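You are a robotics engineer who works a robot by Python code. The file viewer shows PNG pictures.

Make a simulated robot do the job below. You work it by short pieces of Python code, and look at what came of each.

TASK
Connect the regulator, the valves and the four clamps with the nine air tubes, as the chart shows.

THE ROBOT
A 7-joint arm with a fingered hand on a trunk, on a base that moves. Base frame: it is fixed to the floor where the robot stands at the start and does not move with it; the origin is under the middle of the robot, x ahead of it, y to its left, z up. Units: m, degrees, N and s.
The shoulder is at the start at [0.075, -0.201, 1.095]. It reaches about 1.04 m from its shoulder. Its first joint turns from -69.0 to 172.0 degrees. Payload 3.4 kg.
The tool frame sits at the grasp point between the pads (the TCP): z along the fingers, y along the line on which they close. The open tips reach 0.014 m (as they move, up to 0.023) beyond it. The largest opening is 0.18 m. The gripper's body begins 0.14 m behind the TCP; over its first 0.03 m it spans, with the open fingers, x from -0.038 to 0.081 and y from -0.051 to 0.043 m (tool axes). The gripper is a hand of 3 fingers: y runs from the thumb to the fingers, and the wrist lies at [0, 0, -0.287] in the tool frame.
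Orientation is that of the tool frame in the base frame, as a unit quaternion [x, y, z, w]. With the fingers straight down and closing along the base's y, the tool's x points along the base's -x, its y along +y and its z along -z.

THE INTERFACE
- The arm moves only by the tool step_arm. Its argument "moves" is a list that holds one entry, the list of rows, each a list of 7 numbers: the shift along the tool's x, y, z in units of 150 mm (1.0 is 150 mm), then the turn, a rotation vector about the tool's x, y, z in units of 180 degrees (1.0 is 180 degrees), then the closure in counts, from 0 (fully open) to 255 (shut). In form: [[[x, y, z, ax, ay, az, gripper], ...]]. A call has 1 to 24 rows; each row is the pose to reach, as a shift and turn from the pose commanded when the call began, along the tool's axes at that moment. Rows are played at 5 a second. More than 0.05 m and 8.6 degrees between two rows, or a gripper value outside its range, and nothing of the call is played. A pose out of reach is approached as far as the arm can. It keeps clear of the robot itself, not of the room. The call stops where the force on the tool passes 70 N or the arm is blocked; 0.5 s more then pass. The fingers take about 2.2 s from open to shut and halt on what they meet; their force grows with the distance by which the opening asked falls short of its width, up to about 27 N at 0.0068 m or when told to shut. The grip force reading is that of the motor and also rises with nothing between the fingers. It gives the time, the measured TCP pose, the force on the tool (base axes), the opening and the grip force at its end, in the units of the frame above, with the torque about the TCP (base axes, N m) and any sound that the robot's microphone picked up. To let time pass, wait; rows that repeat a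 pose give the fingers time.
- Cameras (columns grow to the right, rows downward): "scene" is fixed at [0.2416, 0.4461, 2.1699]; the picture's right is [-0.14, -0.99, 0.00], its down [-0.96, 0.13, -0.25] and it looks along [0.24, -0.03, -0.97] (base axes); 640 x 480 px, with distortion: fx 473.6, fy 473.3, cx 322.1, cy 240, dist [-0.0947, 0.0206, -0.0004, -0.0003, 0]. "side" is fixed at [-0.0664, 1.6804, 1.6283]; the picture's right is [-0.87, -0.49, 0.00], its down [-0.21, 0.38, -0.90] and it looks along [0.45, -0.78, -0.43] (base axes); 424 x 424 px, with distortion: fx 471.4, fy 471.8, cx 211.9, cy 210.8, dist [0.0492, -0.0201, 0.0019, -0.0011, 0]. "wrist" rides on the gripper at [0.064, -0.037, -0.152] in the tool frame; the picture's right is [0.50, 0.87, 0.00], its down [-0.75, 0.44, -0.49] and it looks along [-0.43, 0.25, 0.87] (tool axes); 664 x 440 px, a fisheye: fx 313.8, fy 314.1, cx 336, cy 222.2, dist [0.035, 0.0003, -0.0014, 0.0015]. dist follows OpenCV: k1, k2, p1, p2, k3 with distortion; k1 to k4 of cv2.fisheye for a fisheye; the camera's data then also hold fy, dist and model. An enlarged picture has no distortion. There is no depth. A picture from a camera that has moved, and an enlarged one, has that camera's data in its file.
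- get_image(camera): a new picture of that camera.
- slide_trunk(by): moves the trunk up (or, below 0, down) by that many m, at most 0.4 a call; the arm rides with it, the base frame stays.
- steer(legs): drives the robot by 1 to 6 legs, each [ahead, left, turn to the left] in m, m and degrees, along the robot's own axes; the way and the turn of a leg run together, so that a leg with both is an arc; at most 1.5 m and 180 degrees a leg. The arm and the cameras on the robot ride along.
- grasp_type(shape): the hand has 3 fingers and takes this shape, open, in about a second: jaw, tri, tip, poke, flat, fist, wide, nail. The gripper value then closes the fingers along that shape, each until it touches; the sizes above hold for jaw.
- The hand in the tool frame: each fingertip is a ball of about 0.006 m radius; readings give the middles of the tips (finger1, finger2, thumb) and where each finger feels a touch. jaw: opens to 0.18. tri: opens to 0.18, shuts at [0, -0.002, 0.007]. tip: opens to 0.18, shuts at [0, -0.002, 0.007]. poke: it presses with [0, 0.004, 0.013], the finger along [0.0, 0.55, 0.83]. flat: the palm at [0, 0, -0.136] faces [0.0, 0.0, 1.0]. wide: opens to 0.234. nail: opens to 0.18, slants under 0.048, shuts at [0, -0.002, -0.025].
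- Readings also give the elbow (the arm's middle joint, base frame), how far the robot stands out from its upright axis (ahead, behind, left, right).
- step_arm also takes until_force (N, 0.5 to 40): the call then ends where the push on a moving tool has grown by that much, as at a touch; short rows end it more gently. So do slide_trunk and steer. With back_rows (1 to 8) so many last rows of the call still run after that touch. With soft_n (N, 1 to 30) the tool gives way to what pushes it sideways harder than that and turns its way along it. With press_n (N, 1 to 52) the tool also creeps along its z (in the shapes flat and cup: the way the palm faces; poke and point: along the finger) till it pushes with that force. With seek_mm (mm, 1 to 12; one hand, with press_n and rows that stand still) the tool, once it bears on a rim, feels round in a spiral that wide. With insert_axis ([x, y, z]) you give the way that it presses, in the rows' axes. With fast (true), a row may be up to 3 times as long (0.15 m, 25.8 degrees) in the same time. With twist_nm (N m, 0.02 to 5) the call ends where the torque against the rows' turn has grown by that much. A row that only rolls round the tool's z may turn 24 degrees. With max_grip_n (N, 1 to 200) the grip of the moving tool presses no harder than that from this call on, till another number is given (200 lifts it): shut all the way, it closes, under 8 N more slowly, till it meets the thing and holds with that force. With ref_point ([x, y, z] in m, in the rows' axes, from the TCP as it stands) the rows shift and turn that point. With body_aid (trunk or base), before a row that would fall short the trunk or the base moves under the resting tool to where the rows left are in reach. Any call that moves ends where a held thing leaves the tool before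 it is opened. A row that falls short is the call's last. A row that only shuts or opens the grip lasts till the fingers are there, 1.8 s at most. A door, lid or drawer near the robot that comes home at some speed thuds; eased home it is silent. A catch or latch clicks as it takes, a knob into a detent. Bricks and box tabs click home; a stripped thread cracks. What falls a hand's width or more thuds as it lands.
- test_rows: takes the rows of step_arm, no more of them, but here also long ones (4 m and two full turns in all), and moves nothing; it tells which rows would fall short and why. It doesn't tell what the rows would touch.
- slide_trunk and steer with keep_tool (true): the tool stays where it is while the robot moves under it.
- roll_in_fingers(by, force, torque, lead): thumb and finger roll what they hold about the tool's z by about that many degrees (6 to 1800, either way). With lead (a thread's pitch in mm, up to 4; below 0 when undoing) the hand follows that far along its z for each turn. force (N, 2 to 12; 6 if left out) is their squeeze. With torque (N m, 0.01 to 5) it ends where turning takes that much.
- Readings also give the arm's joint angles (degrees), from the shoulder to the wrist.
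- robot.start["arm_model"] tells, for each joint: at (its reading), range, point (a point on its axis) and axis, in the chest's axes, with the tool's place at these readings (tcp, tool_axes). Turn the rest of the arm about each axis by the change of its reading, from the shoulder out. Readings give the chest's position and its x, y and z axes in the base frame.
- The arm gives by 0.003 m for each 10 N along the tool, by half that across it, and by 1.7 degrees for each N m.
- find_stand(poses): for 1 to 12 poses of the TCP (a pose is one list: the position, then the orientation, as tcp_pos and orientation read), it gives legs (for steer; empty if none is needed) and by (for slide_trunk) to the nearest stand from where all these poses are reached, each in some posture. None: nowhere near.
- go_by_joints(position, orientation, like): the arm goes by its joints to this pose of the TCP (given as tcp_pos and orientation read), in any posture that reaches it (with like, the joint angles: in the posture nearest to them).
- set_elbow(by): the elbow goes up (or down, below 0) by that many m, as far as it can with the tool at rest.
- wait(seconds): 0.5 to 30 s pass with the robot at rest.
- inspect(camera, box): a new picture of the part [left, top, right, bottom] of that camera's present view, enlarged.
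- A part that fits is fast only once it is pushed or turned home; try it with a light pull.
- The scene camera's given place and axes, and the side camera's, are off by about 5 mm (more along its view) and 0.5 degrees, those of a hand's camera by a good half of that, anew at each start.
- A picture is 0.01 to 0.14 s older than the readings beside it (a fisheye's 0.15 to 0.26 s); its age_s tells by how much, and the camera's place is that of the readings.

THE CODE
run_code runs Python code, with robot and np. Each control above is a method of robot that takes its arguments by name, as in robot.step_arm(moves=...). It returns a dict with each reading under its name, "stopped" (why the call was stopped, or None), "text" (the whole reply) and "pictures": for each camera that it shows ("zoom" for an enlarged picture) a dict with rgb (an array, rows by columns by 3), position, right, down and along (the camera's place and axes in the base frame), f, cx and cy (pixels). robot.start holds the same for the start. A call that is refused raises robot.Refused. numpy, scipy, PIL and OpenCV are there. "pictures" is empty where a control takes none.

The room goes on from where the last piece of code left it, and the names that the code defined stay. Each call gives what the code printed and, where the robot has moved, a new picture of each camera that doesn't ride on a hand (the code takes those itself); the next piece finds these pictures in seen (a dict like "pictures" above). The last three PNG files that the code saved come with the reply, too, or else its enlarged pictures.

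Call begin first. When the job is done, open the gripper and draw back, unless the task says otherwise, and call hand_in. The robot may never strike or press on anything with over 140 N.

Request:
begin()

```text
The code runs in /workdir/runs/start0.
time: 0.0
tcp_pos: [0.1648, 0.3228, 1.1633]
orientation: [0.001, 1.0, 0.001, -0.001]
force: [0.4, 0.0, -0.1]
torque: [0.02, -0.02, 0.0]
gripper_width: 0.1802
finger_force: 0.0
shape: jaw
fingertips: [[0.0832, 0.0491, 0.0071], [-0.0829, 0.0479, 0.0069], [0.0006, -0.0961, 0.007]]
joint angles: [157.9, -23.5, -78.8, 65.2, -37.0, 96.7, -172.3]
elbow: [0.2551, -0.02, 1.3836]
trunk travel left (down, up): [-0.204, 0.339]
robot x, y, heading: [-0.0024, 0.0023, 0.2]
stands out: [0.338, 0.255, 0.38, 0.278]
chest position: [0.0591, 0.0007, 1.097]
chest axes: [[0.9822, 0.0, -0.1878], [0.0, 1.0, -0.0002], [0.1878, 0.0002, 0.9822]]
at 0 s; pictures: scene, side
```

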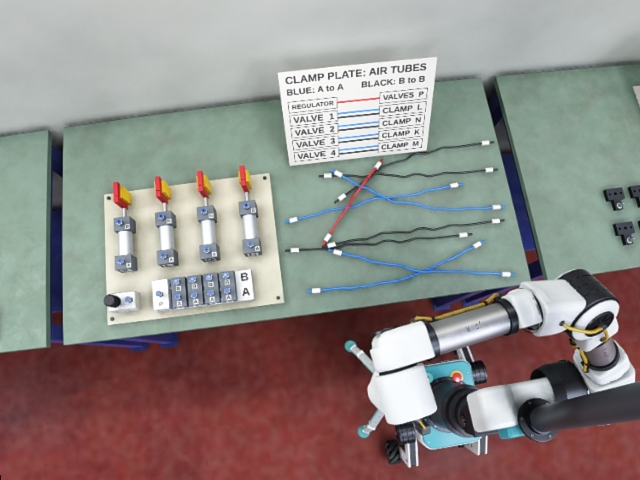

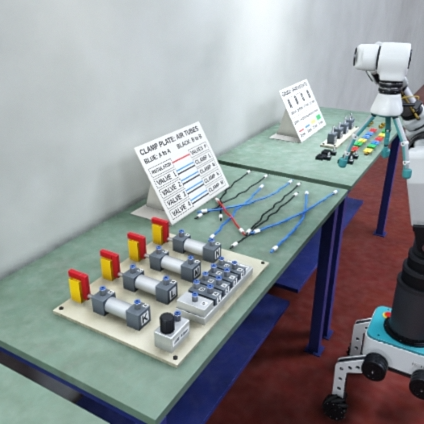

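```python
import json
from PIL import Image
print({k:v for k,v in robot.start.items() if k not in('pictures','text')})
def save(p,name):
    Image.fromarray(np.asarray(p['rgb']).astype('uint8')).save(name)
r=robot.inspect(camera='scene',box=[270,45,450,180]);save(r['pictures']['zoom'],'a.png')
print({k:v for k,v in r['pictures']['zoom'].items() if k!='rgb'}, r['pictures']['zoom']['rgb'].shape)
r=robot.inspect(camera='scene',box=[85,160,305,325]);save(r['pictures']['zoom'],'b.png')
r=robot.inspect(camera='scene',box=[275,125,525,312]);save(r['pictures']['zoom'],'c.png')
print(r['text'])
```

```text
{'stopped': None, 'time': 0.0, 'tcp_pos': [0.1648, 0.3228, 1.1633], 'orientation': [0.001, 1.0, 0.001, -0.001], 'force': [0.4, 0.0, -0.1], 'torque': [0.02, -0.02, 0.0], 'gripper_width': 0.1802, 'finger_force': 0.0, 'shape': 'jaw', 'fingertips': [[0.0832, 0.0491, 0.0071], [-0.0829, 0.0479, 0.0069], [0.0006, -0.0961, 0.007]], 'joint angles': [157.9, -23.5, -78.8, 65.2, -37.0, 96.7, -172.3], 'elbow': [0.2551, -0.02, 1.3836], 'trunk travel left (down, up)': [-0.204, 0.339], 'robot x, y, heading': [-0.0024, 0.0023, 0.2], 'stands out': [0.338, 0.255, 0.38, 0.278], 'chest position': [0.0591, 0.0007, 1.097], 'chest axes': [[0.9822, 0.0, -0.1878], [0.0, 1.0, -0.0002], [0.1878, 0.0002, 0.9822]], 'arm_model': {'at': [157.9, -23.54, -78.83, 65.21, -36.99, 96.72, -172.28], 'range': [[-66.0, 170.0], [-23.0, 147.0], [-147.0, 147.0], [2.0, 144.0], [-164.0, 164.0], [-115.0, 115.0], [-172.0, 172.0]], 'point': [[0.017, -0.1263, 0.0001], [0.017, -0.2012, 0.0001], [0.0565, -0.1551, 0.0983], [0.1383, -0.0187, 0.318], [0.1354, 0.0927, 0.3573], [0.034, 0.3215, 0.3671], [0.0444, 0.3216, 0.3131]], 'axis': [[0.0, -1.0, -0.0002], [0.9275, 0.0001, -0.3737], [0.3426, 0.3992, 0.8504], [-0.881, -0.1777, 0.4384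], [-0.1525, 0.984, 0.0925], [-0.9731, -0.1331, -0.1878], [0.1892, 0.0027, -0.9819]], 'slides': [False, False, False, False, False, False, False], 'tcp': [0.0883, 0.3223, 0.0851], 'tool_axes': [[-0.9819, 0.0013, -0.1892], [0.0008, 1.0, 0.0028], [0.1892, 0.0027, -0.9819]]}}
{'position': array([0.2416, 0.4461, 2.1699]), 'right': array([-0.1365, -0.9906,  0.    ]), 'down': array([-0.9604,  0.1323, -0.2452]), 'along': array([ 0.243 , -0.0335, -0.9695]), 'f': 1630.4, 'cx': 185.7, 'cy': 686.9, 'age_s': 0.092} (480, 640, 3)
2.51 times; it has an f, cx and cy of its own
at 0 s; pictures: a.png, b.png, c.png
```

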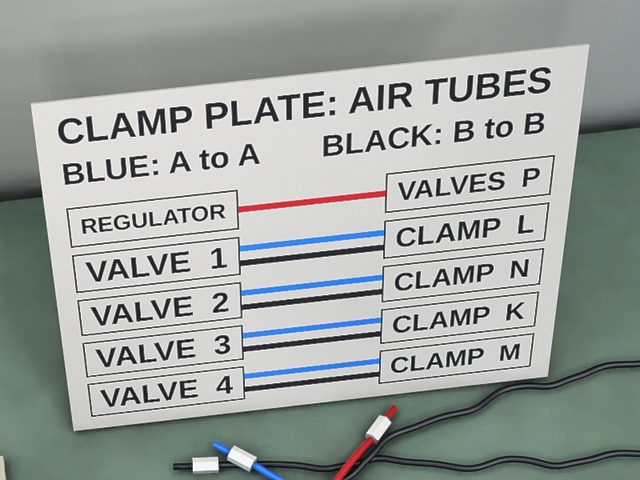

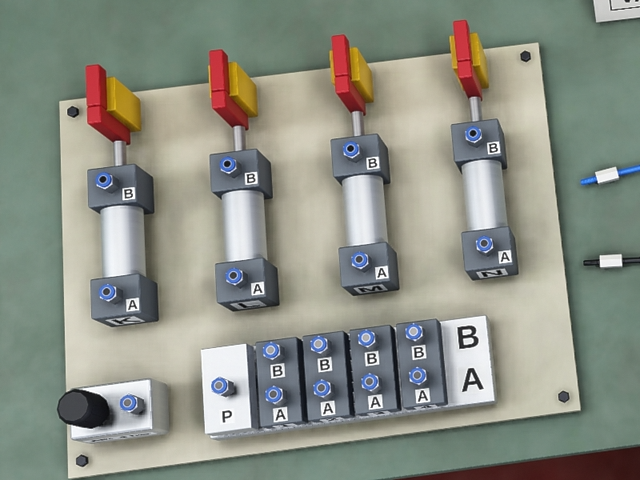

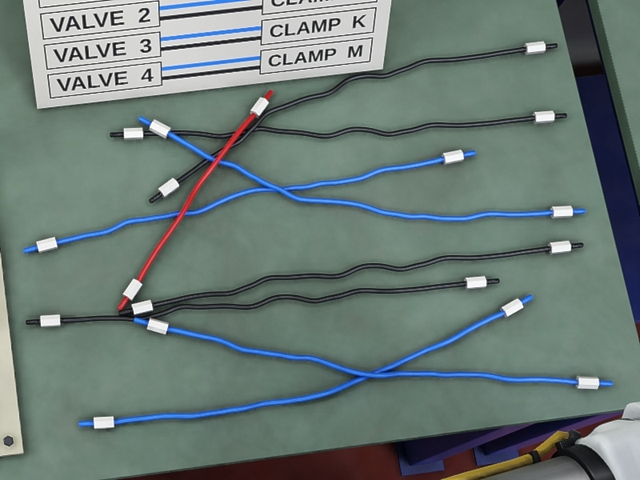

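```python
r=robot.inspect(camera='side',box=[40,210,280,380]);save(r['pictures']['zoom'],'a.png')
r=robot.inspect(camera='side',box=[150,250,260,360]);save(r['pictures']['zoom'],'b.png')
r=robot.inspect(camera='scene',box=[280,220,360,300]);save(r['pictures']['zoom'],'c.png')
```

```text
at 0 s; pictures: a.png, b.png, c.png
```

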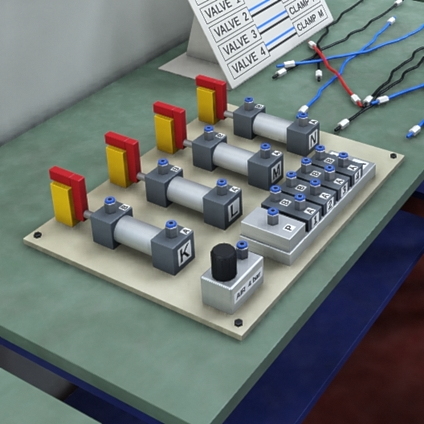

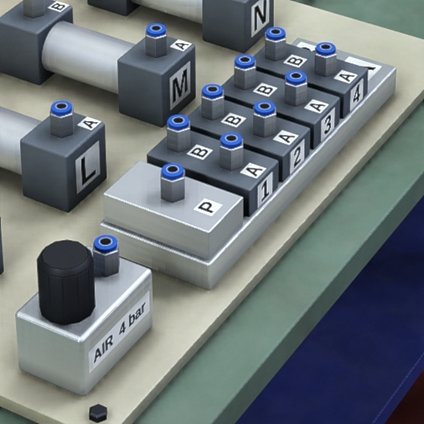

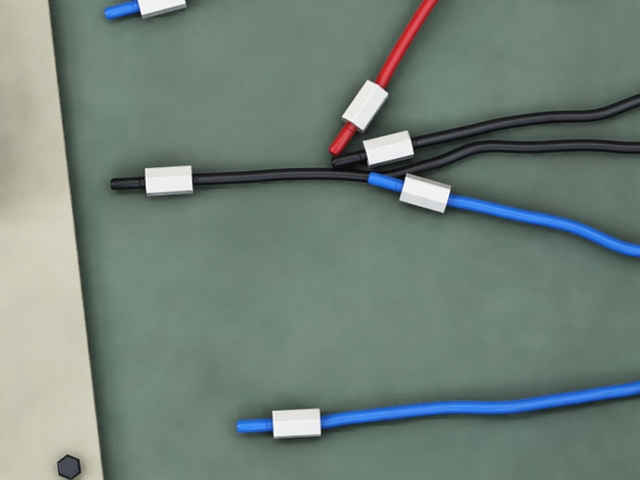

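```python
import time, cv2
from scipy.spatial.transform import Rotation as Rot, Slerp
np.set_printoptions(precision=4,suppress=True,linewidth=160)
for c,p in robot.start['pictures'].items(): print(c,{k:v for k,v in p.items() if k!='rgb'})
r=robot.get_image(camera='wrist'); p=r['pictures']['wrist']; print({k:v for k,v in p.items() if k!='rgb'}); save(p,'a.png')
print(r.keys()); print(r['text'])
def Rc(p): return np.array([p['right'],p['down'],p['along']],float).T
def Kc(p): return np.array([[p['f'],0,p['cx']],[0,p.get('fy',p['f']),p['cy']],[0,0,1.]])
def ray(p,uv):
    uv=np.array(uv,float).reshape(-1,1,2)
    if 'dist' in p and p['dist'] is not None:
        if 'fish' in str(p.get('model','')): n=cv2.fisheye.undistortPoints(uv,Kc(p),np.array(p['dist'],float))
        else: n=cv2.undistortPoints(uv,Kc(p),np.array(p['dist'],float))
        n=n.reshape(-1,2)
    else:
        n=(uv.reshape(-1,2)-[p['cx'],p['cy']])/p['f']
    d=np.c_[n,np.ones(len(n))]@Rc(p).T
    d/=np.linalg.norm(d,axis=1)[:,None]
    return d if len(d)>1 else d[0]
def proj(p,X):
    X=np.array(X,float).reshape(-1,3); c=(X-p['position'])@Rc(p)
    if 'dist' in p and p['dist'] is not None:
        if 'fish' in str(p.get('model','')): u=cv2.fisheye.projectPoints(c.reshape(-1,1,3),np.zeros(3),np.zeros(3),Kc(p),np.array(p['dist'],float))[0]
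        else: u=cv2.projectPoints(c,np.zeros(3),np.zeros(3),Kc(p),np.array(p['dist'],float))[0]
        u=u.reshape(-1,2)
    else: u=c[:,:2]/c[:,2:]*p['f']+[p['cx'],p['cy']]
    return u if len(u)>1 else u[0]
def onz(p,uv,z):
    d=np.atleast_2d(ray(p,uv)); o=np.array(p['position']); X=o+d*((z-o[2])/d[:,2])[:,None]
    return X if len(X)>1 else X[0]
def tri(obs):
    A=np.zeros((3,3));b=np.zeros(3)
    for p,uv in obs:
        d=ray(p,uv);M=np.eye(3)-np.outer(d,d);A+=M;b+=M@np.array(p['position'])
    X=np.linalg.solve(A,b)
    return X,[float(np.linalg.norm(np.cross(X-p['position'],ray(p,uv)))) for p,uv in obs]
ps=robot.inspect(camera='scene',box=[85,160,305,325])['pictures']['zoom']
pd=robot.inspect(camera='side',box=[150,250,260,360])['pictures']['zoom']
pd2=robot.inspect(camera='side',box=[40,210,280,380])['pictures']['zoom']
for n,a,b in [('reg',(129,403),(105,242)),('P',(220,385),(172,172)),('1A',(274,394),(231,141)),('1B',(271,350),(178,122)),('4A',(417,375),(326,49)),('4B',(415,331),(276,34)),('LA',(233,275),(62,107)),('MA',(360,259),(156,31)),('bolt',(82,461),(98,411))]:
    print(n,tri([(ps,a),(pd,b)]))
print(tri([(ps,(526,56)),(pd2,(38,234))]),tri([(ps,(73,111)),(pd2,(38,234))]),tri([(ps,(564,396)),(pd2,(394,156))]))
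```

```text
scene {'position': array([0.2416, 0.4461, 2.1699]), 'right': array([-0.1365, -0.9906,  0.    ]), 'down': array([-0.9604,  0.1323, -0.2452]), 'along': array([ 0.243 , -0.0335, -0.9695]), 'f': 473.6, 'cx': 322.1, 'cy': 240.0, 'fy': 473.3, 'dist': array([-0.0947,  0.0206, -0.0004, -0.0003,  0.    ]), 'model': 'radial', 'age_s': 0.092}
wrist {'position': array([0.1003, 0.2856, 1.3167]), 'right': array([-0.4979,  0.8673,  0.0024]), 'down': array([0.7551, 0.4322, 0.4931]), 'along': array([ 0.4265,  0.2473, -0.87  ]), 'f': 313.8, 'cx': 336.0, 'cy': 222.2, 'fy': 314.1, 'dist': array([ 0.035 ,  0.0003, -0.0014,  0.0015]), 'model': 'fisheye', 'age_s': 0.176}
side {'position': array([-0.0664,  1.6804,  1.6283]), 'right': array([-0.8689, -0.4949,  0.    ]), 'down': array([-0.2142,  0.3761, -0.9015]), 'along': array([ 0.4462, -0.7833, -0.4328]), 'f': 471.4, 'cx': 211.9, 'cy': 210.8, 'fy': 471.8, 'dist': array([ 0.0492, -0.0201,  0.0019, -0.0011,  0.    ]), 'model': 'radial', 'age_s': 0.088}
{'position': array([0.1003, 0.2856, 1.3167]), 'right': array([-0.4979,  0.8673,  0.0024]), 'down': array([0.7551, 0.4322, 0.4931]), 'along': array([ 0.4265,  0.2473, -0.87  ]), 'f': 313.8, 'cx': 336.0, 'cy': 222.2, 'fy': 314.1, 'dist': array([ 0.035 ,  0.0003, -0.0014,  0.0015]), 'model': 'fisheye', 'age_s': 0.176}
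dict_keys(['stopped', 'text', 'taken', 'pictures'])
taken
reg (array([0.4573, 0.9364, 0.9283]), [0.005057333067626829, 0.005057333067626942])
P (array([0.4618, 0.8522, 0.9267]), [0.006089349672058782, 0.006089349672058842])
1A (array([0.4462, 0.803 , 0.9268]), [0.006480451840394896, 0.006480451840394887])
1B (array([0.4877, 0.8028, 0.9281]), [0.006367050463711972, 0.006367050463711798])
4A (array([0.4445, 0.6695, 0.9277]), [0.007601927267935783, 0.007601927267935959])
4B (array([0.4865, 0.6679, 0.9269]), [0.007389580909962011, 0.007389580909961929])
LA (array([0.563 , 0.8322, 0.9328]), [0.006664182437103093, 0.0066641824371027995])
MA (array([0.5622, 0.7127, 0.9306]), [0.007044576925390122, 0.007044576925390424])
bolt (array([0.4181, 1.0071, 0.8677]), [0.00525287328502551, 0.005252873285025606])
(array([1.0429, 0.6387, 0.4927]), [0.12148816434299468, 0.12148816434299466]) (array([0.7743, 1.004 , 0.8712]), [0.006018217997174503, 0.006018217997174581]) (array([0.4134, 0.5406, 0.8658]), [0.009111312056579151, 0.009111312056578974])
at 0 s; pictures: a.png
```

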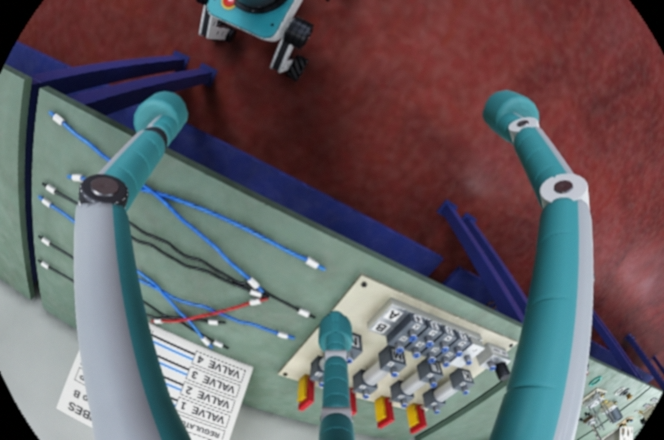

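```python
def grip(g,n=1,**k):
    return robot.step_arm(moves=[[[0,0,0,0,0,0,g]]*n],**k)
ims=[]
for sh in ['jaw','tip','nail','tri']:
    r=robot.grasp_type(shape=sh)
    print(sh)
    for g in [0,100,150,180,200,215,230,240,255]:
        r=grip(g)
        print(g,r['gripper_width'],r['finger_force'],r['fingertips'])
        if g==215: ims.append(robot.get_image(camera='wrist')['pictures']['wrist']['rgb'])
    grip(0)
print(r['text'])
Image.fromarray(np.vstack([np.hstack(ims[:2]),np.hstack(ims[2:])]).astype('uint8')).save('a.png')
```

```text
jaw
0 0.1802 0.0 [[0.0832, 0.0491, 0.0071], [-0.0829, 0.0479, 0.0069], [0.0006, -0.0961, 0.007]]
100 0.1103 0.1 [[0.0529, 0.0299, 0.0076], [-0.053, 0.0297, 0.0081], [0.0007, -0.061, 0.0082]]
150 0.0739 0.0 [[0.0371, 0.0221, 0.0074], [-0.0381, 0.0213, 0.007], [0.0005, -0.0429, 0.0064]]
180 0.0542 0.1 [[0.0286, 0.0163, 0.0067], [-0.0287, 0.0159, 0.0075], [0.0003, -0.0339, 0.0075]]
200 0.039 0.0 [[0.0226, 0.0124, 0.0066], [-0.0219, 0.0116, 0.0071], [0.0007, -0.0252, 0.007]]
215 0.0286 0.0 [[0.0172, 0.0105, 0.0072], [-0.0167, 0.0099, 0.0072], [-0.0003, -0.0203, 0.0074]]
230 0.0186 0.0 [[0.0132, 0.0082, 0.0071], [-0.0125, 0.0079, 0.007], [0.001, -0.0152, 0.0072]]
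240 0.008 0.1 [[0.0066, 0.0031, 0.0061], [-0.006, 0.0031, 0.0059], [-0.0006, -0.0089, 0.0062]]
255 0.0 27.4 [[0.0032, 0.0036, 0.0075], [-0.0034, 0.0028, 0.0072], [-0.0001, -0.0032, 0.0064]]
tip
0 0.18 0.0 [[0.0834, 0.0479, 0.008], [-0.0825, 0.0476, 0.0079], [-0.0002, -0.0959, 0.0065]]
100 0.1102 0.0 [[0.0524, 0.0311, 0.0086], [-0.0532, 0.0313, 0.0078], [-0.0002, -0.0607, 0.0071]]
150 0.0747 0.1 [[0.0377, 0.0213, 0.0071], [-0.0378, 0.0216, 0.0074], [-0.0004, -0.0436, 0.0068]]
180 0.0543 0.0 [[0.0276, 0.0155, 0.0075], [-0.0277, 0.0172, 0.007], [0.0005, -0.033, 0.0068]]
200 0.038 0.0 [[0.0221, 0.0139, 0.0074], [-0.0218, 0.0126, 0.0068], [0.0003, -0.0267, 0.0073]]
215 0.029 0.0 [[0.0175, 0.0109, 0.0069], [-0.019, 0.0097, 0.0065], [-0.0004, -0.0191, 0.0067]]
230 0.0159 0.0 [[0.0086, 0.0053, 0.0059], [-0.0102, 0.006, 0.0069], [-0.0003, -0.0131, 0.007]]
240 0.0114 0.1 [[0.0088, 0.005, 0.0068], [-0.0084, 0.0045, 0.007], [0.0002, -0.0112, 0.0069]]
255 0.0 26.4 [[0.0044, 0.003, 0.0071], [-0.0054, 0.0032, 0.0072], [0.0, -0.004, 0.007]]
nail
0 0.1796 0.0 [[0.0826, 0.0476, 0.0066], [-0.0828, 0.0481, 0.0068], [-0.0001, -0.0967, 0.0079]]
100 0.1103 0.0 [[0.0525, 0.0305, 0.0065], [-0.053, 0.0294, 0.0088], [-0.0007, -0.0611, 0.0079]]
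150 0.0742 0.0 [[0.0384, 0.0212, 0.006], [-0.0385, 0.0215, 0.0074], [0.0, -0.0431, 0.0076]]
180 0.0546 11.5 [[0.0207, 0.0121, -0.0153], [-0.0208, 0.0121, -0.016], [-0.0001, -0.0268, -0.0186]]
200 0.0388 0.0 [[0.0221, 0.0133, -0.0254], [-0.0238, 0.0134, -0.0251], [0.0, -0.0265, -0.0255]]
215 0.0275 0.0 [[0.0166, 0.0099, -0.0245], [-0.0182, 0.0096, -0.0248], [0.0002, -0.0195, -0.0252]]
230 0.0173 0.1 [[0.011, 0.0072, -0.0254], [-0.0114, 0.0067, -0.0251], [0.0002, -0.0146, -0.0262]]
240 0.0112 0.0 [[0.0107, 0.0064, -0.0254], [-0.0099, 0.0054, -0.0254], [-0.0003, -0.0117, -0.0242]]
255 0.0 27.0 [[0.0038, 0.0034, -0.0262], [-0.0039, 0.0034, -0.0252], [-0.0003, -0.0029, -0.0261]]
tri
0 0.1802 0.0 [[0.0842, 0.048, 0.0069], [-0.0837, 0.0482, 0.0082], [0.0005, -0.0962, 0.0067]]
100 0.1094 0.0 [[0.0522, 0.0292, 0.008], [-0.053, 0.031, 0.0071], [0.0006, -0.061, 0.0072]]
150 0.0737 0.0 [[0.0376, 0.0218, 0.0077], [-0.0369, 0.0215, 0.0079], [0.0002, -0.043, 0.0066]]
180 0.0518 0.1 [[0.028, 0.0156, 0.0072], [-0.0275, 0.0161, 0.0071], [0.0003, -0.0331, 0.0073]]
200 0.0374 0.0 [[0.0216, 0.013, 0.0064], [-0.0223, 0.0136, 0.007], [0.0, -0.0252, 0.0074]]
215 0.0291 0.0 [[0.0177, 0.0096, 0.0069], [-0.0169, 0.0104, 0.0068], [0.0001, -0.0205, 0.0064]]
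230 0.0171 0.0 [[0.0122, 0.0064, 0.0067], [-0.0123, 0.0068, 0.0065], [-0.0003, -0.0146, 0.0069]]
240 0.0101 0.1 [[0.009, 0.0051, 0.0069], [-0.0095, 0.006, 0.0073], [-0.0005, -0.0126, 0.0071]]
255 0.0003 27.3 [[0.0027, 0.0025, 0.0069], [-0.0041, 0.0026, 0.0063], [-0.0011, -0.0031, 0.0064]]
time: 45.7
tcp_pos: [0.1621, 0.322, 1.1639]
orientation: [0.001, 1.0, 0.001, -0.001]
force: [0.5, 0.7, -0.2]
mean force: [0.21, -0.04, 0.23]
torque: [0.0, 0.01, 0.0]
gripper_width: 0.0003
finger_force: 27.3
shape: tri
fingertips: [[0.0027, 0.0025, 0.0069], [-0.0041, 0.0026, 0.0063], [-0.0011, -0.0031, 0.0064]]
joint angles: [158.0, -23.5, -78.7, 65.2, -36.9, 96.8, -172.1]
elbow: [0.2551, -0.02, 1.3836]
joints allow a turn about the tool's z of: [350.0, 0.0]
trunk travel left (down, up): [-0.204, 0.339]
robot x, y, heading: [-0.0024, 0.0023, 0.2]
stands out: [0.338, 0.255, 0.369, 0.278]
chest position: [0.0591, 0.0007, 1.097]
chest axes: [[0.9822, 0.0, -0.1878], [0.0, 1.0, -0.0002], [0.1878, 0.0002, 0.9822]]
at 47 s; pictures: scene, side, a.png
```

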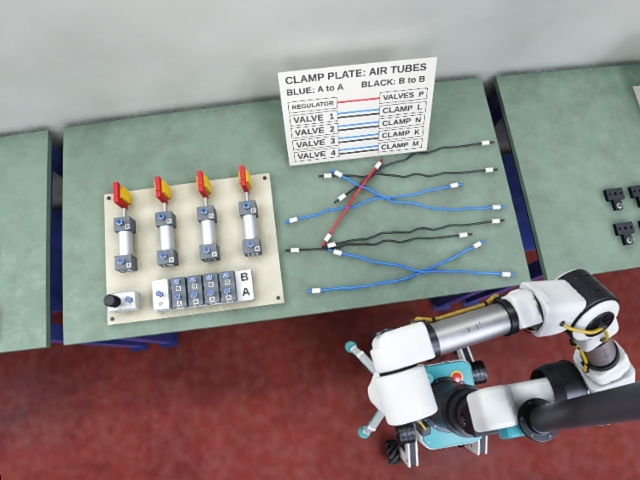

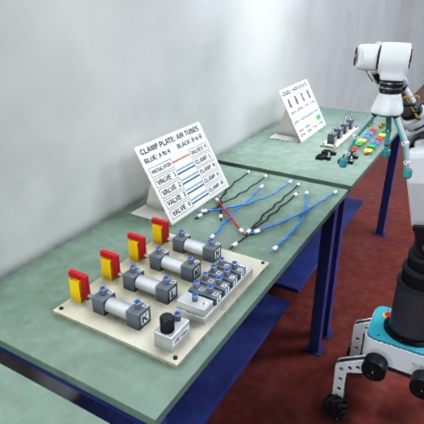

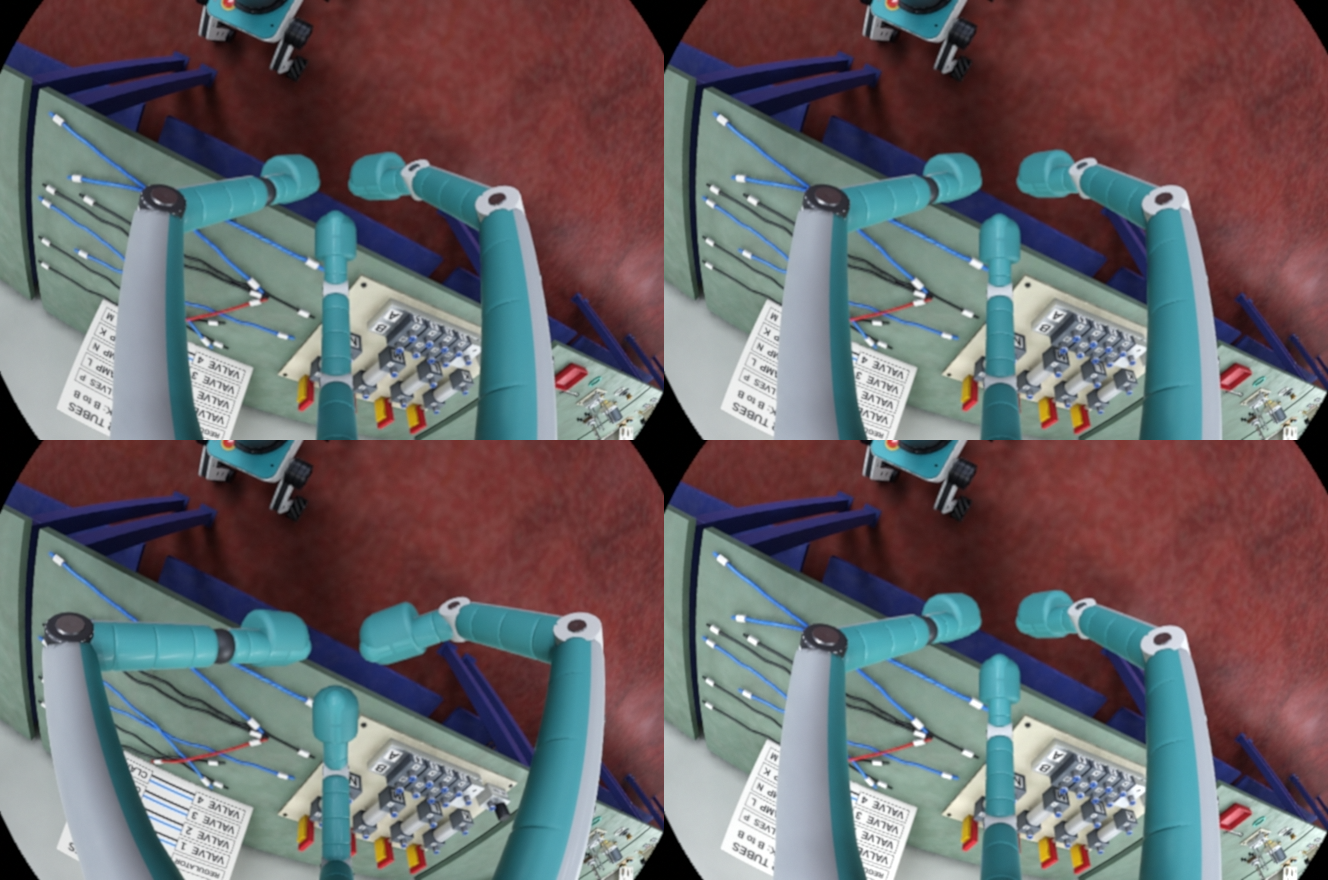

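```python
r=robot.grasp_type(shape='jaw'); r=grip(236); print(r['gripper_width'],r['fingertips'])
pw=robot.get_image(camera='wrist')['pictures']['wrist']
save(pw,'a.png')
z=robot.inspect(camera='wrist',box=[230,110,440,290])['pictures']['zoom'];save(z,'b.png')
z2=robot.inspect(camera='side',box=[325,95,424,194])['pictures']['zoom'];save(z2,'c.png')
print({k:v for k,v in z.items() if k!='rgb'},z['rgb'].shape)
```

```text
0.0119 [[0.0106, 0.0063, 0.0067], [-0.0118, 0.0063, 0.0073], [0.0002, -0.0127, 0.0077]]
{'position': array([0.1002, 0.2851, 1.3176]), 'right': array([-0.4988,  0.8668,  0.004 ]), 'down': array([0.7558, 0.4326, 0.4914]), 'along': array([ 0.4242,  0.2481, -0.8709]), 'f': 920.8, 'cx': 335.2, 'cy': 404.7, 'age_s': 0.197} (664, 664, 3)
at 51 s; pictures: scene, side, a.png, b.png, c.png
```

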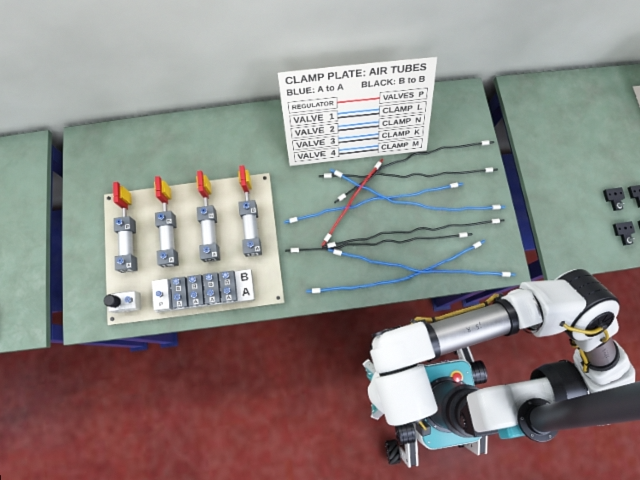

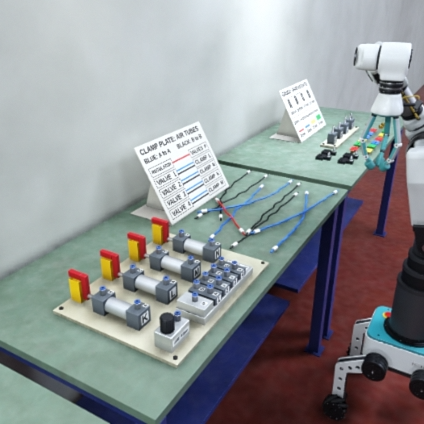

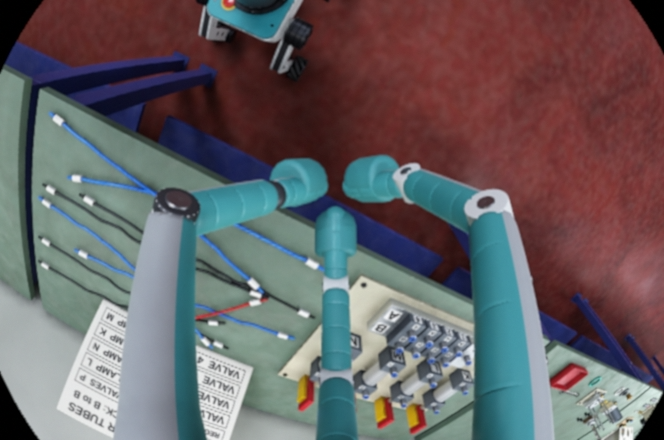

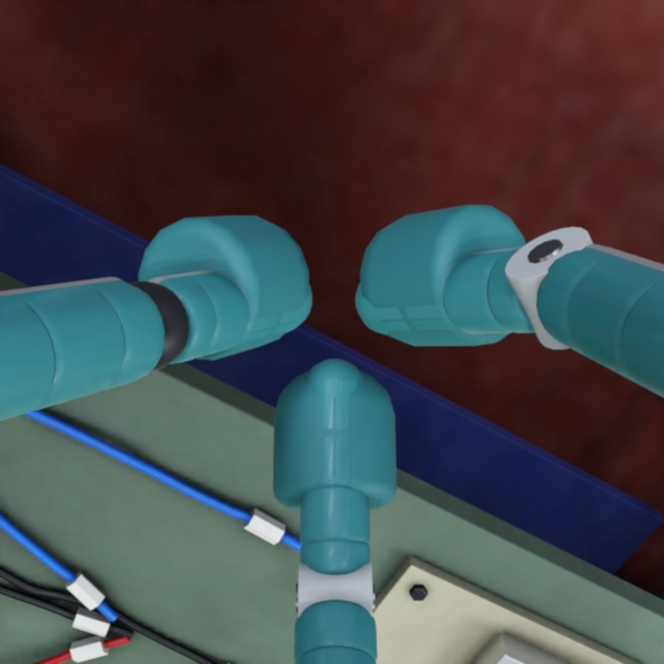

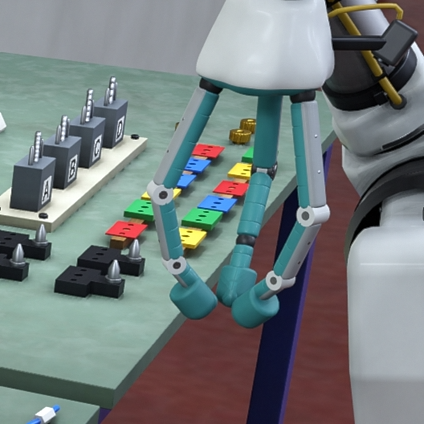

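```python
AM=robot.start['arm_model']
S={'r':r,'g':236}
def upd(r):
    if 'tcp_pos' in r: S['r']=r
    return r
def P(): return np.array(S['r']['tcp_pos'],float)
def RR(): return Rot.from_quat(S['r']['orientation']).as_matrix()
def Q(R): return Rot.from_matrix(R).as_quat().tolist()
def unit(v): v=np.array(v,float); return v/np.linalg.norm(v)
def Rzy(z,y):
    z=unit(z); y=np.array(y,float); y=unit(y-z*(y@z)); return np.c_[np.cross(y,z),y,z]
def brief(r=None):
    r=r or S['r']
    print('t',r['time'],'pos',r['tcp_pos'],'q',r['orientation'],'F',r['force'],r.get('mean force',''),'w',r['gripper_width'],'ff',r['finger_force'],'J',r['joint angles'],'stop',r['stopped'])
    ex=[l for l in r['text'].split('\n') if l.split(':')[0] not in ('time','tcp_pos','orientation','force','mean force','torque','gripper_width','finger_force','shape','fingertips','joint angles','elbow','trunk travel left (down, up)','robot x, y, heading','stands out','chest position','chest axes',"joints allow a turn about the tool's z of")]
    if ex: print('   ',ex)
def rows_to(p0,R0,wps,g,step=0.03,ang=6):
    rows=[];pa,Ra=p0,R0
    for pb,Rb in wps:
        pb=np.array(pb,float); rv=Rot.from_matrix(Ra.T@Rb).as_rotvec()
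        n=max(1,int(np.ceil(max(np.linalg.norm(pb-pa)/step,np.degrees(np.linalg.norm(rv))/ang))))
        for i in range(1,n+1):
            rows.append((pa+(pb-pa)*i/n,Ra@Rot.from_rotvec(rv*i/n).as_matrix()))
        pa,Ra=pb,Rb
    return rows
def enc(p0,R0,poses,g):
    return [[*(R0.T@(p-p0)/0.15).tolist(),*(Rot.from_matrix(R0.T@R).as_rotvec()/np.pi).tolist(),float(g)] for p,R in poses]
def path(wps,g=None,step=0.03,ang=6,**k):
    if g is None: g=S['g']
    S['g']=g
    poses=rows_to(P(),RR(),wps,g,step,ang)
    p0,R0=P(),RR()
    while poses:
        ch,poses=poses[:24],poses[24:]
        r=upd(robot.step_arm(moves=[enc(p0,R0,ch,g)],**k))
        if r['stopped']: print('STOP',r['stopped']);break
        if np.linalg.norm(P()-ch[-1][0])>0.012: print('SHORT',P()-ch[-1][0]);break
        p0,R0=ch[-1]
    return r
def moveto(p,R=None,**k):
    return path([(p,RR() if R is None else R)],**k)
def grip(g,n=1,**k):
    S['g']=g
    return upd(robot.step_arm(moves=[[[0,0,0,0,0,0,g]]*n],**k))
def test(wps):
    return robot.test_rows(moves=[enc(P(),RR(),[(np.array(p,float),R) for p,R in wps],S['g'])])['text']
JR=np.array(AM['range'],float)
def fk(q,cp=None,cR=None,all=False):
    if cp is None: cp=np.array(S['r']['chest position']); cR=np.array(S['r']['chest axes']).T
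    R=np.eye(3);t=np.zeros(3);pts=[];axs=[]
    for i in range(7):
        a=np.array(AM['axis'][i]);a=a/np.linalg.norm(a);o=np.array(AM['point'][i])
        pts.append(cp+cR@(R@o+t));axs.append(cR@R@a)
        Ri=Rot.from_rotvec(a*np.radians(q[i]-AM['at'][i])).as_matrix()
        t=t+R@(o-Ri@o);R=R@Ri
    p=cp+cR@(R@np.array(AM['tcp'])+t);Rt=cR@R@np.array(AM['tool_axes']).T
    return (p,Rt,np.array(pts),np.array(axs)) if all else (p,Rt)
print(fk(S['r']['joint angles'],all=True),P(),RR())
print(fk([0]*7,all=True))
DOWN=np.array([0,0,-1.]);UP=-DOWN
R0=Rzy(DOWN,[0,1,0])
print(robot.find_stand(poses=[[0.55,0.75,1.1]+Q(R0)])['text'])
print(test([([0.45,0.3,1.1],R0)]))
for i in range(4): 
    r=upd(robot.wait(seconds=0.5)); print(r['tcp_pos'],r['orientation'],robot.get_image(camera='wrist')['pictures']['wrist']['position'])
```

```text
(array([0.1607, 0.3226, 1.1651]), array([[-1.    ,  0.003 ,  0.0009],
       [ 0.0029,  1.    ,  0.0028],
       [-0.0009,  0.0027, -1.    ]]), array([[ 0.0758, -0.1256,  1.0939],
       [ 0.0758, -0.2005,  1.0939],
       [ 0.1329, -0.1545,  1.1831],
       [ 0.2542, -0.0182,  1.3838],
       [ 0.2585,  0.0932,  1.4232],
       [ 0.1605,  0.3218,  1.4522],
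       [ 0.1605,  0.3219,  1.3972]]), array([[-0.    , -1.    ,  0.    ],
       [ 0.8418,  0.    , -0.5398],
       [ 0.495 ,  0.3987,  0.772 ],
       [-0.7833, -0.1797,  0.5951],
       [-0.1338,  0.9836,  0.121 ],
       [-0.9909, -0.1346, -0.0012],
       [ 0.0009,  0.0028, -1.    ]])) [0.1621 0.322  1.1639] [[-1.     0.002 -0.002]
 [ 0.002  1.     0.002]
 [ 0.002  0.002 -1.   ]]
(array([-0.1142, -0.2668,  0.0845]), array([[ 0.0001,  0.9827, -0.1851],
       [ 1.    , -0.    ,  0.0001],
       [ 0.0001, -0.1852, -0.9827]]), array([[ 0.0758, -0.1256,  1.0939],
       [ 0.0758, -0.2005,  1.0939],
       [ 0.0545, -0.2005,  0.9805],
       [ 0.0362, -0.2005,  0.7098],
       [-0.0165, -0.2005,  0.6041],
       [-0.0611, -0.2668,  0.3667],
       [-0.0713, -0.2668,  0.3127]]), array([[-0.    , -1.    ,  0.    ],
       [-0.9827,  0.    ,  0.1851],
       [-0.1851, -0.    , -0.9827],
       [-0.0001, -1.    , -0.    ],
       [-0.1851, -0.    , -0.9827],
       [ 0.    , -1.    , -0.0001],
       [-0.1851,  0.0001, -0.9827]]))
legs: [[0.225, 0.525, 0.0]]
by: 0.0
would fall short: row 1 (row 1: joint 2, 7 at its end (1 is at the shoulder); short by 0.222 m and 0.0 degrees; another posture of the arm reaches the last pose; with body_aid the robot looks for a place from which the rows are in reach)
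fingertips at the last pose, as now bent (base frame): [[0.44, 0.307, 1.094], [0.462, 0.307, 1.093], [0.451, 0.288, 1.093]]
[0.1621, 0.322, 1.1639] [0.001, 1.0, 0.001, -0.001] [0.1002 0.2851 1.3176]
[0.1621, 0.322, 1.1639] [0.001, 1.0, 0.001, -0.001] [0.1002 0.2851 1.3176]
[0.1621, 0.322, 1.1639] [0.001, 1.0, 0.001, -0.001] [0.1002 0.2851 1.3176]
[0.1621, 0.322, 1.1639] [0.001, 1.0, 0.001, -0.001] [0.1002 0.2851 1.3176]
at 53 s; pictures: scene, side
```

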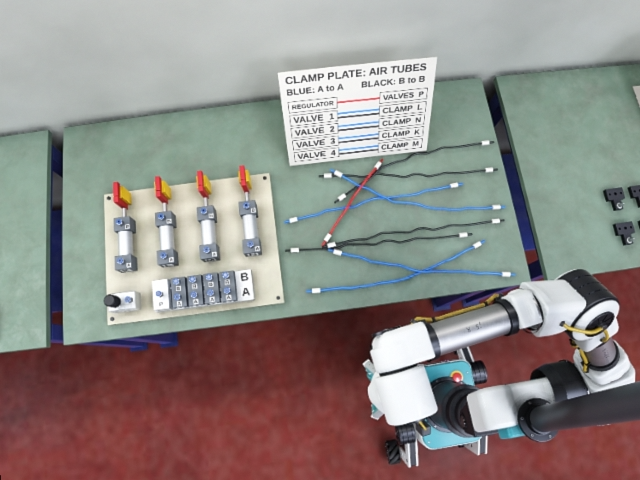

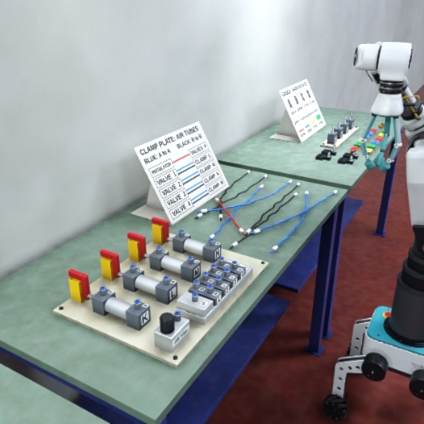

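```python
r=upd(robot.slide_trunk(by=0.22)); brief(); print(r['chest position'],r['chest axes'],r['stands out'])
r=upd(robot.steer(legs=[[0,0.6,0]])); brief(); print(r['text'])
```

```text
t 55.7 pos [0.1271, 0.3218, 1.3953] q [0.0, 0.999, 0.001, 0.046] F [0.4, -0.4, 0.4]  w 0.0123 ff 0.0 J [149.2, -23.5, -77.6, 64.1, -41.3, 98.7, -172.7] stop None
    ['the hand was carried 0.036 m aside']
[0.0046, -0.0001, 1.3169] [[0.9999, 0.0, -0.0106], [0.0, 1.0, -0.0002], [0.0106, 0.0002, 0.9999]] [0.276, 0.255, 0.367, 0.278]
t 59.1 pos [0.1301, 0.9176, 1.3977] q [0.004, 0.999, 0.002, 0.046] F [-0.6, -0.4, 0.8]  w 0.0123 ff 0.1 J [149.3, -23.2, -77.5, 64.4, -41.3, 98.8, -172.6] stop None
time: 59.1
tcp_pos: [0.1301, 0.9176, 1.3977]
orientation: [0.004, 0.999, 0.002, 0.046]
force: [-0.6, -0.4, 0.8]
torque: [0.0, 0.0, 0.01]
gripper_width: 0.0123
finger_force: 0.1
shape: jaw
fingertips: [[0.0106, 0.0063, 0.0067], [-0.0118, 0.0063, 0.0073], [0.0, -0.0123, 0.0064]]
joint angles: [149.3, -23.2, -77.5, 64.4, -41.3, 98.8, -172.6]
elbow: [0.1957, 0.5746, 1.6142]
trunk travel left (down, up): [-0.423, 0.119]
robot x, y, heading: [0.003, 0.5961, -0.4]
stands out: [0.276, 0.257, 0.366, 0.277]
chest position: [0.007, 0.5986, 1.3173]
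chest axes: [[0.9999, -0.0078, -0.0102], [0.0078, 1.0, -0.0006], [0.0102, 0.0006, 0.9999]]
at 59 s; pictures: scene, side
```

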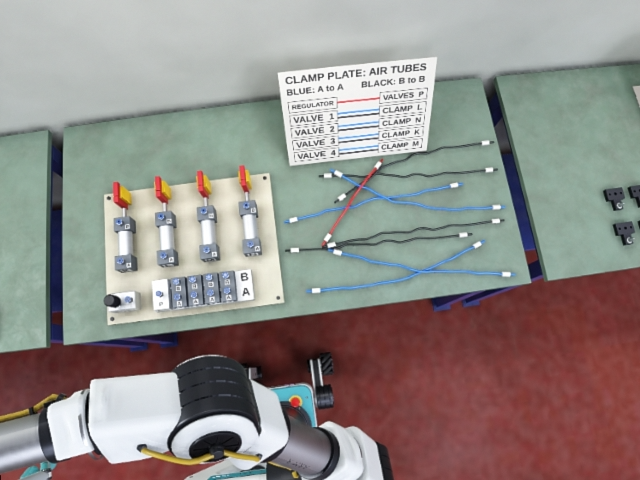

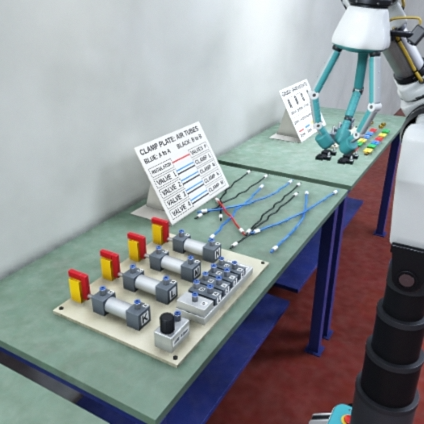

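```python
from PIL import ImageDraw
def zoom(cam,box): return robot.inspect(camera=cam,box=[int(b) for b in box])['pictures']['zoom']
zs={}
zs['jaw']=zoom('side',[300,70,390,160]); R_j,P_j=RR(),P()
r=upd(robot.grasp_type(shape='nail')); r=grip(236,2); print(r['fingertips'],r['gripper_width'])
zs['nail']=zoom('side',[300,70,390,160])
Image.fromarray(np.hstack([cv2.resize(zs[k]['rgb'].astype('uint8'),None,fx=2,fy=2,interpolation=cv2.INTER_CUBIC) for k in zs])).save('a.png')
save(zoom('wrist',[210,110,460,320]),'b.png')
```

```text
[[0.0112, 0.0059, -0.0248], [-0.0103, 0.0068, -0.0249], [-0.0004, -0.0128, -0.0251]] 0.0141
at 63 s; pictures: scene, side, a.png, b.png
```

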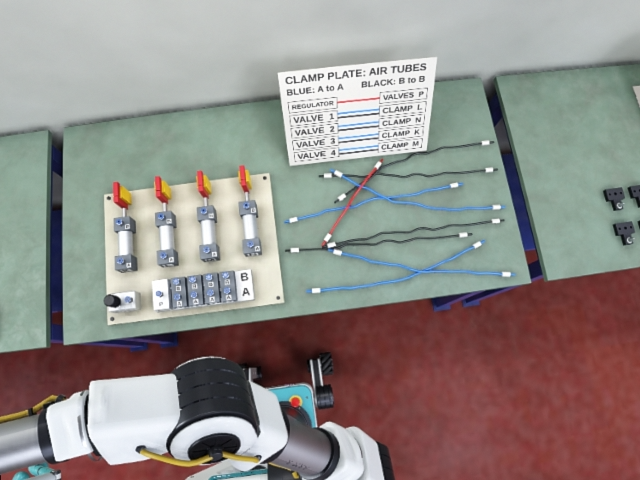

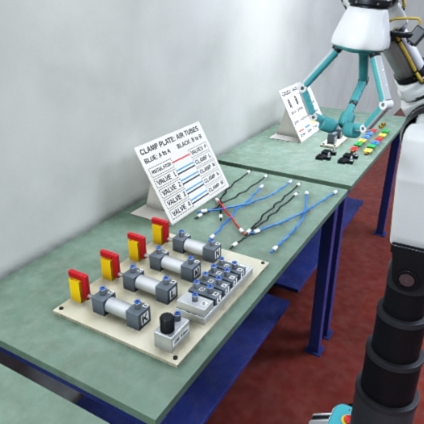

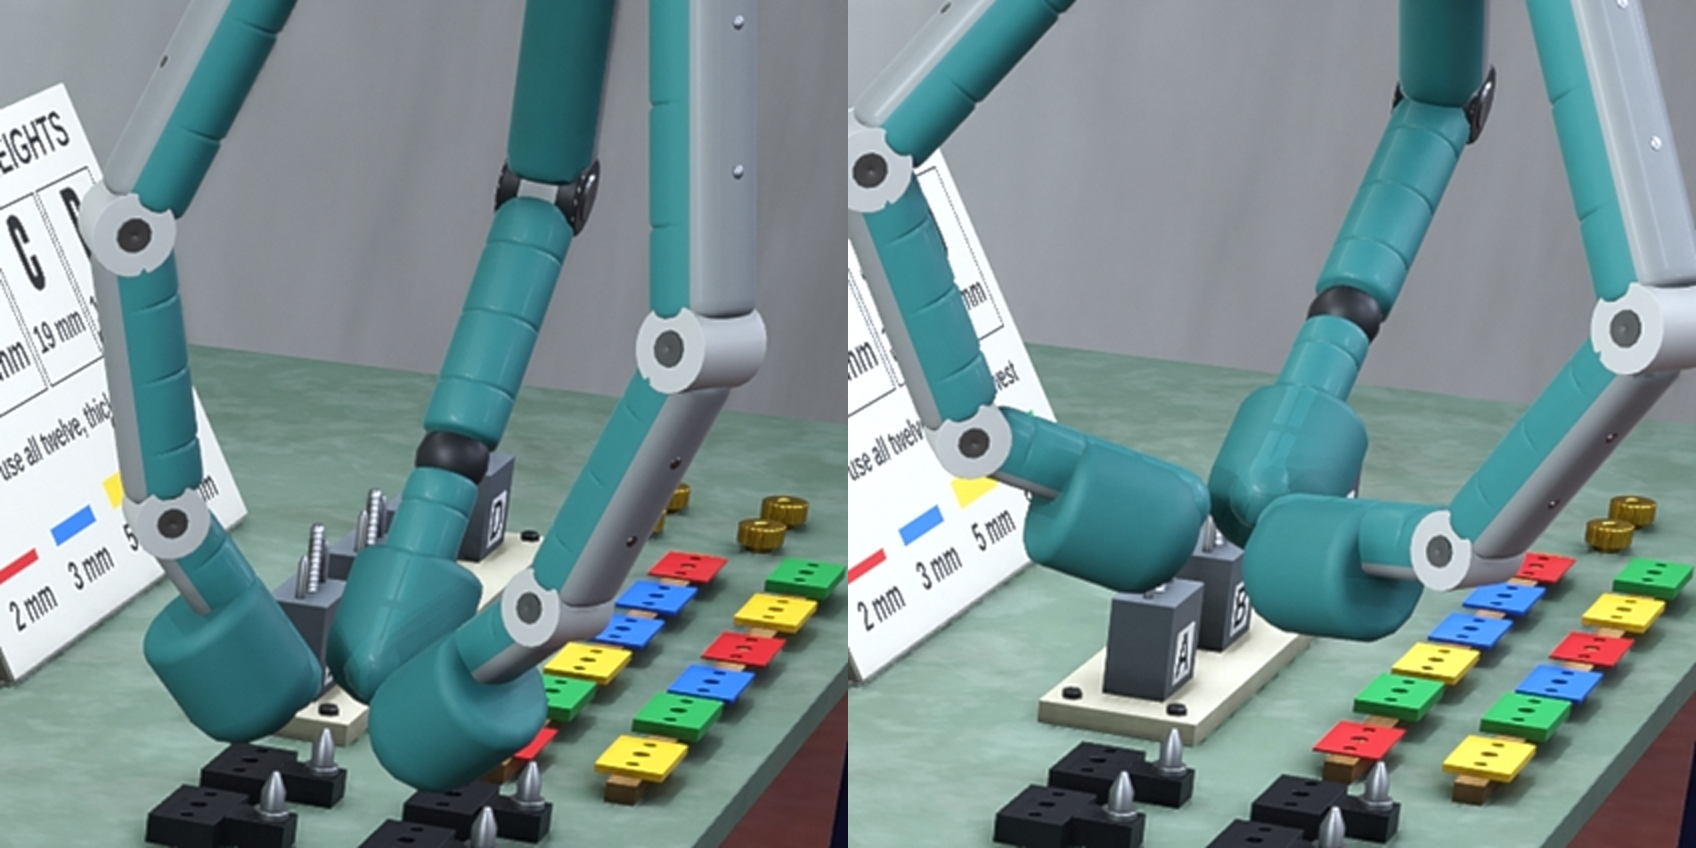

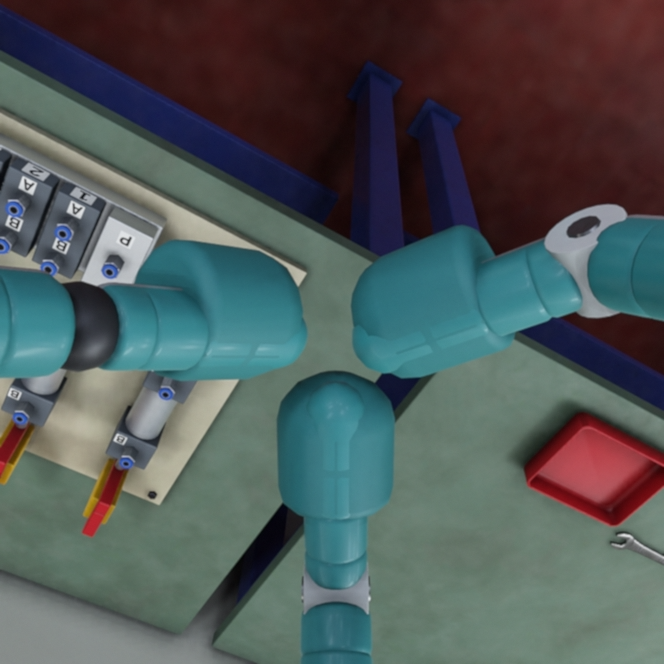

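```python
def ik(p,R,q0,cp=None,cR=None,it=80,w=0.02):
    q=np.array(q0,float);mid=JR.mean(1);half=(JR[:,1]-JR[:,0])/2
    for k in range(it):
        pp,Rt,pts,ax=fk(q,cp,cR,all=True)
        e=np.r_[np.array(p)-pp,0.3*Rot.from_matrix(R@Rt.T).as_rotvec()]
        J=np.vstack([np.cross(ax,pp-pts).T,0.3*ax.T])
        Ji=J.T@np.linalg.inv(J@J.T+1e-4*np.eye(6))
        u=(q-mid)/half
        dq=Ji@e+(np.eye(7)-Ji@J)@(-0.25*u**5-w*u)*(k<it-10)
        m=np.abs(dq).max()
        if m>0.3:dq*=0.3/m
        q=np.clip(q+np.degrees(dq),JR[:,0],JR[:,1])
    pp,Rt,pts,ax=fk(q,cp,cR,all=True)
    err=np.linalg.norm(np.r_[np.array(p)-pp,0.3*Rot.from_matrix(R@Rt.T).as_rotvec()])
    return q,err,np.min(half-np.abs(q-mid)),pts[3]
def iks(p,R,n=16,cp=None,cR=None):
    out=[];rng=np.random.default_rng(0)
    for i in range(n):
        q,e,m,el=ik(p,R,JR[:,0]+(JR[:,1]-JR[:,0])*rng.uniform(.1,.9,7),cp,cR)
        if e<0.002 and not any(np.abs(q-o[0]).max()<25 for o in out): out.append((q,m,el))
    return sorted(out,key=lambda o:-o[1])
t=time.time()
for p,y in [([0.45,0.5,1.1],[0,1,0]),([0.45,0.5,0.88],[0,1,0]),([0.45,0.5,0.88],[1,0,0]),([0.45,0.5,0.88],[-1,0,0]),([0.45,0.5,0.88],[0,-1,0])]:
    print(p,y)
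    for q,m,el in iks(p,Rzy(DOWN,y)): print('  ',q.round(0),round(m),el)
print(time.time()-t)
```

```text
[0.45, 0.5, 1.1] [0, 1, 0]
   [104.  43. -93. 128. 102. -89.  -6.] 16 [0.3166 0.1564 1.3864]
   [-50. 145.  58. 127. 113. -67. -12.] 2 [0.286  0.1964 1.5158]
[0.45, 0.5, 0.88] [0, 1, 0]
   [ 71.  42. -93. 124.  69. -85.  -7.] 20 [0.3104 0.1621 1.2119]
[0.45, 0.5, 0.88] [1, 0, 0]
   [  79.   40.  -98.  102. -102.   77. -116.] 38 [0.3311 0.1742 1.2516]
   [ 69.  42. -92. 124.  68. -86.  82.] 20 [0.3081 0.1623 1.2054]
[0.45, 0.5, 0.88] [-1, 0, 0]
   [  77.   40.  -95.  102. -103.   79.   64.] 36 [0.3284 0.1732 1.2432]
   [ 72.  42. -94. 124.  69. -84. -97.] 20 [0.3119 0.1622 1.2158]
[0.45, 0.5, 0.88] [0, -1, 0]
   [  77.   40.  -96.  102. -103.   79.  -26.] 36 [0.3285 0.1732 1.2434]
5.858454465866089
at 63 s; pictures: none, as the robot has not moved
```

```python
C={'p':None,'R':None}
def sync():
    C['p']=P();C['R']=RR()
def gj(p,R,like=None):
    k={} if like is None else {'like':[float(x) for x in like]}
    r=upd(robot.go_by_joints(position=[float(x) for x in p],orientation=Q(R),**k))
    if np.linalg.norm(P()-p)<0.005: C['p']=np.array(p,float);C['R']=R.copy()
    else: sync()
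    return r
def path(wps,g=None,step=0.03,ang=6,**k):
    if g is None: g=S['g']
    S['g']=g
    poses=rows_to(C['p'],C['R'],wps,g,step,ang)
    while poses:
        ch,poses=poses[:24],poses[24:]
        r=upd(robot.step_arm(moves=[enc(C['p'],C['R'],ch,g)],**k))
        if r['stopped']: print('STOP',r['stopped']);sync();break
        da=np.degrees(Rot.from_matrix(RR().T@ch[-1][1]).magnitude())
        if np.linalg.norm(P()-ch[-1][0])>0.012 or da>4: print('SHORT',P()-ch[-1][0],da);brief();sync();break
        C['p'],C['R']=ch[-1]
    return r
def moveto(p,R=None,**k):
    return path([(p,C['R'] if R is None else R)],**k)
def moveby(d,**k): return moveto(C['p']+np.array(d,float),**k)
def test(wps):
    return robot.test_rows(moves=[enc(C['p'],C['R'],[(np.array(p,float),R) for p,R in wps],S['g'])])['text']
def wimg(): return robot.get_image(camera='wrist')['pictures']['wrist']
r=upd(robot.grasp_type(shape='jaw')); S['g']=0
R1=Rzy(DOWN,[0,-1,0])
print(iks([0.45,0.5,1.05],R1))
r=gj([0.45,0.5,1.05],R1,like=[90,40,-96,102,-103,90,-26]); brief()
save(wimg(),'a.png')
```

```text
[(array([ 98.9042,  41.1535, -97.8336, 106.7752, -84.5327,  86.0432, -25.4534]), np.float64(28.956842901328855), array([0.3286, 0.1652, 1.3587]))]
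t 68.4 pos [0.4499, 0.4999, 1.0507] q [1.0, 0.0, 0.001, -0.001] F [0.0, -0.8, -0.2]  w 0.1797 ff 0.3 J [90.0, 40.8, -84.3, 107.4, -89.2, 95.1, -23.9] stop None
at 68 s; pictures: scene, side, a.png
```

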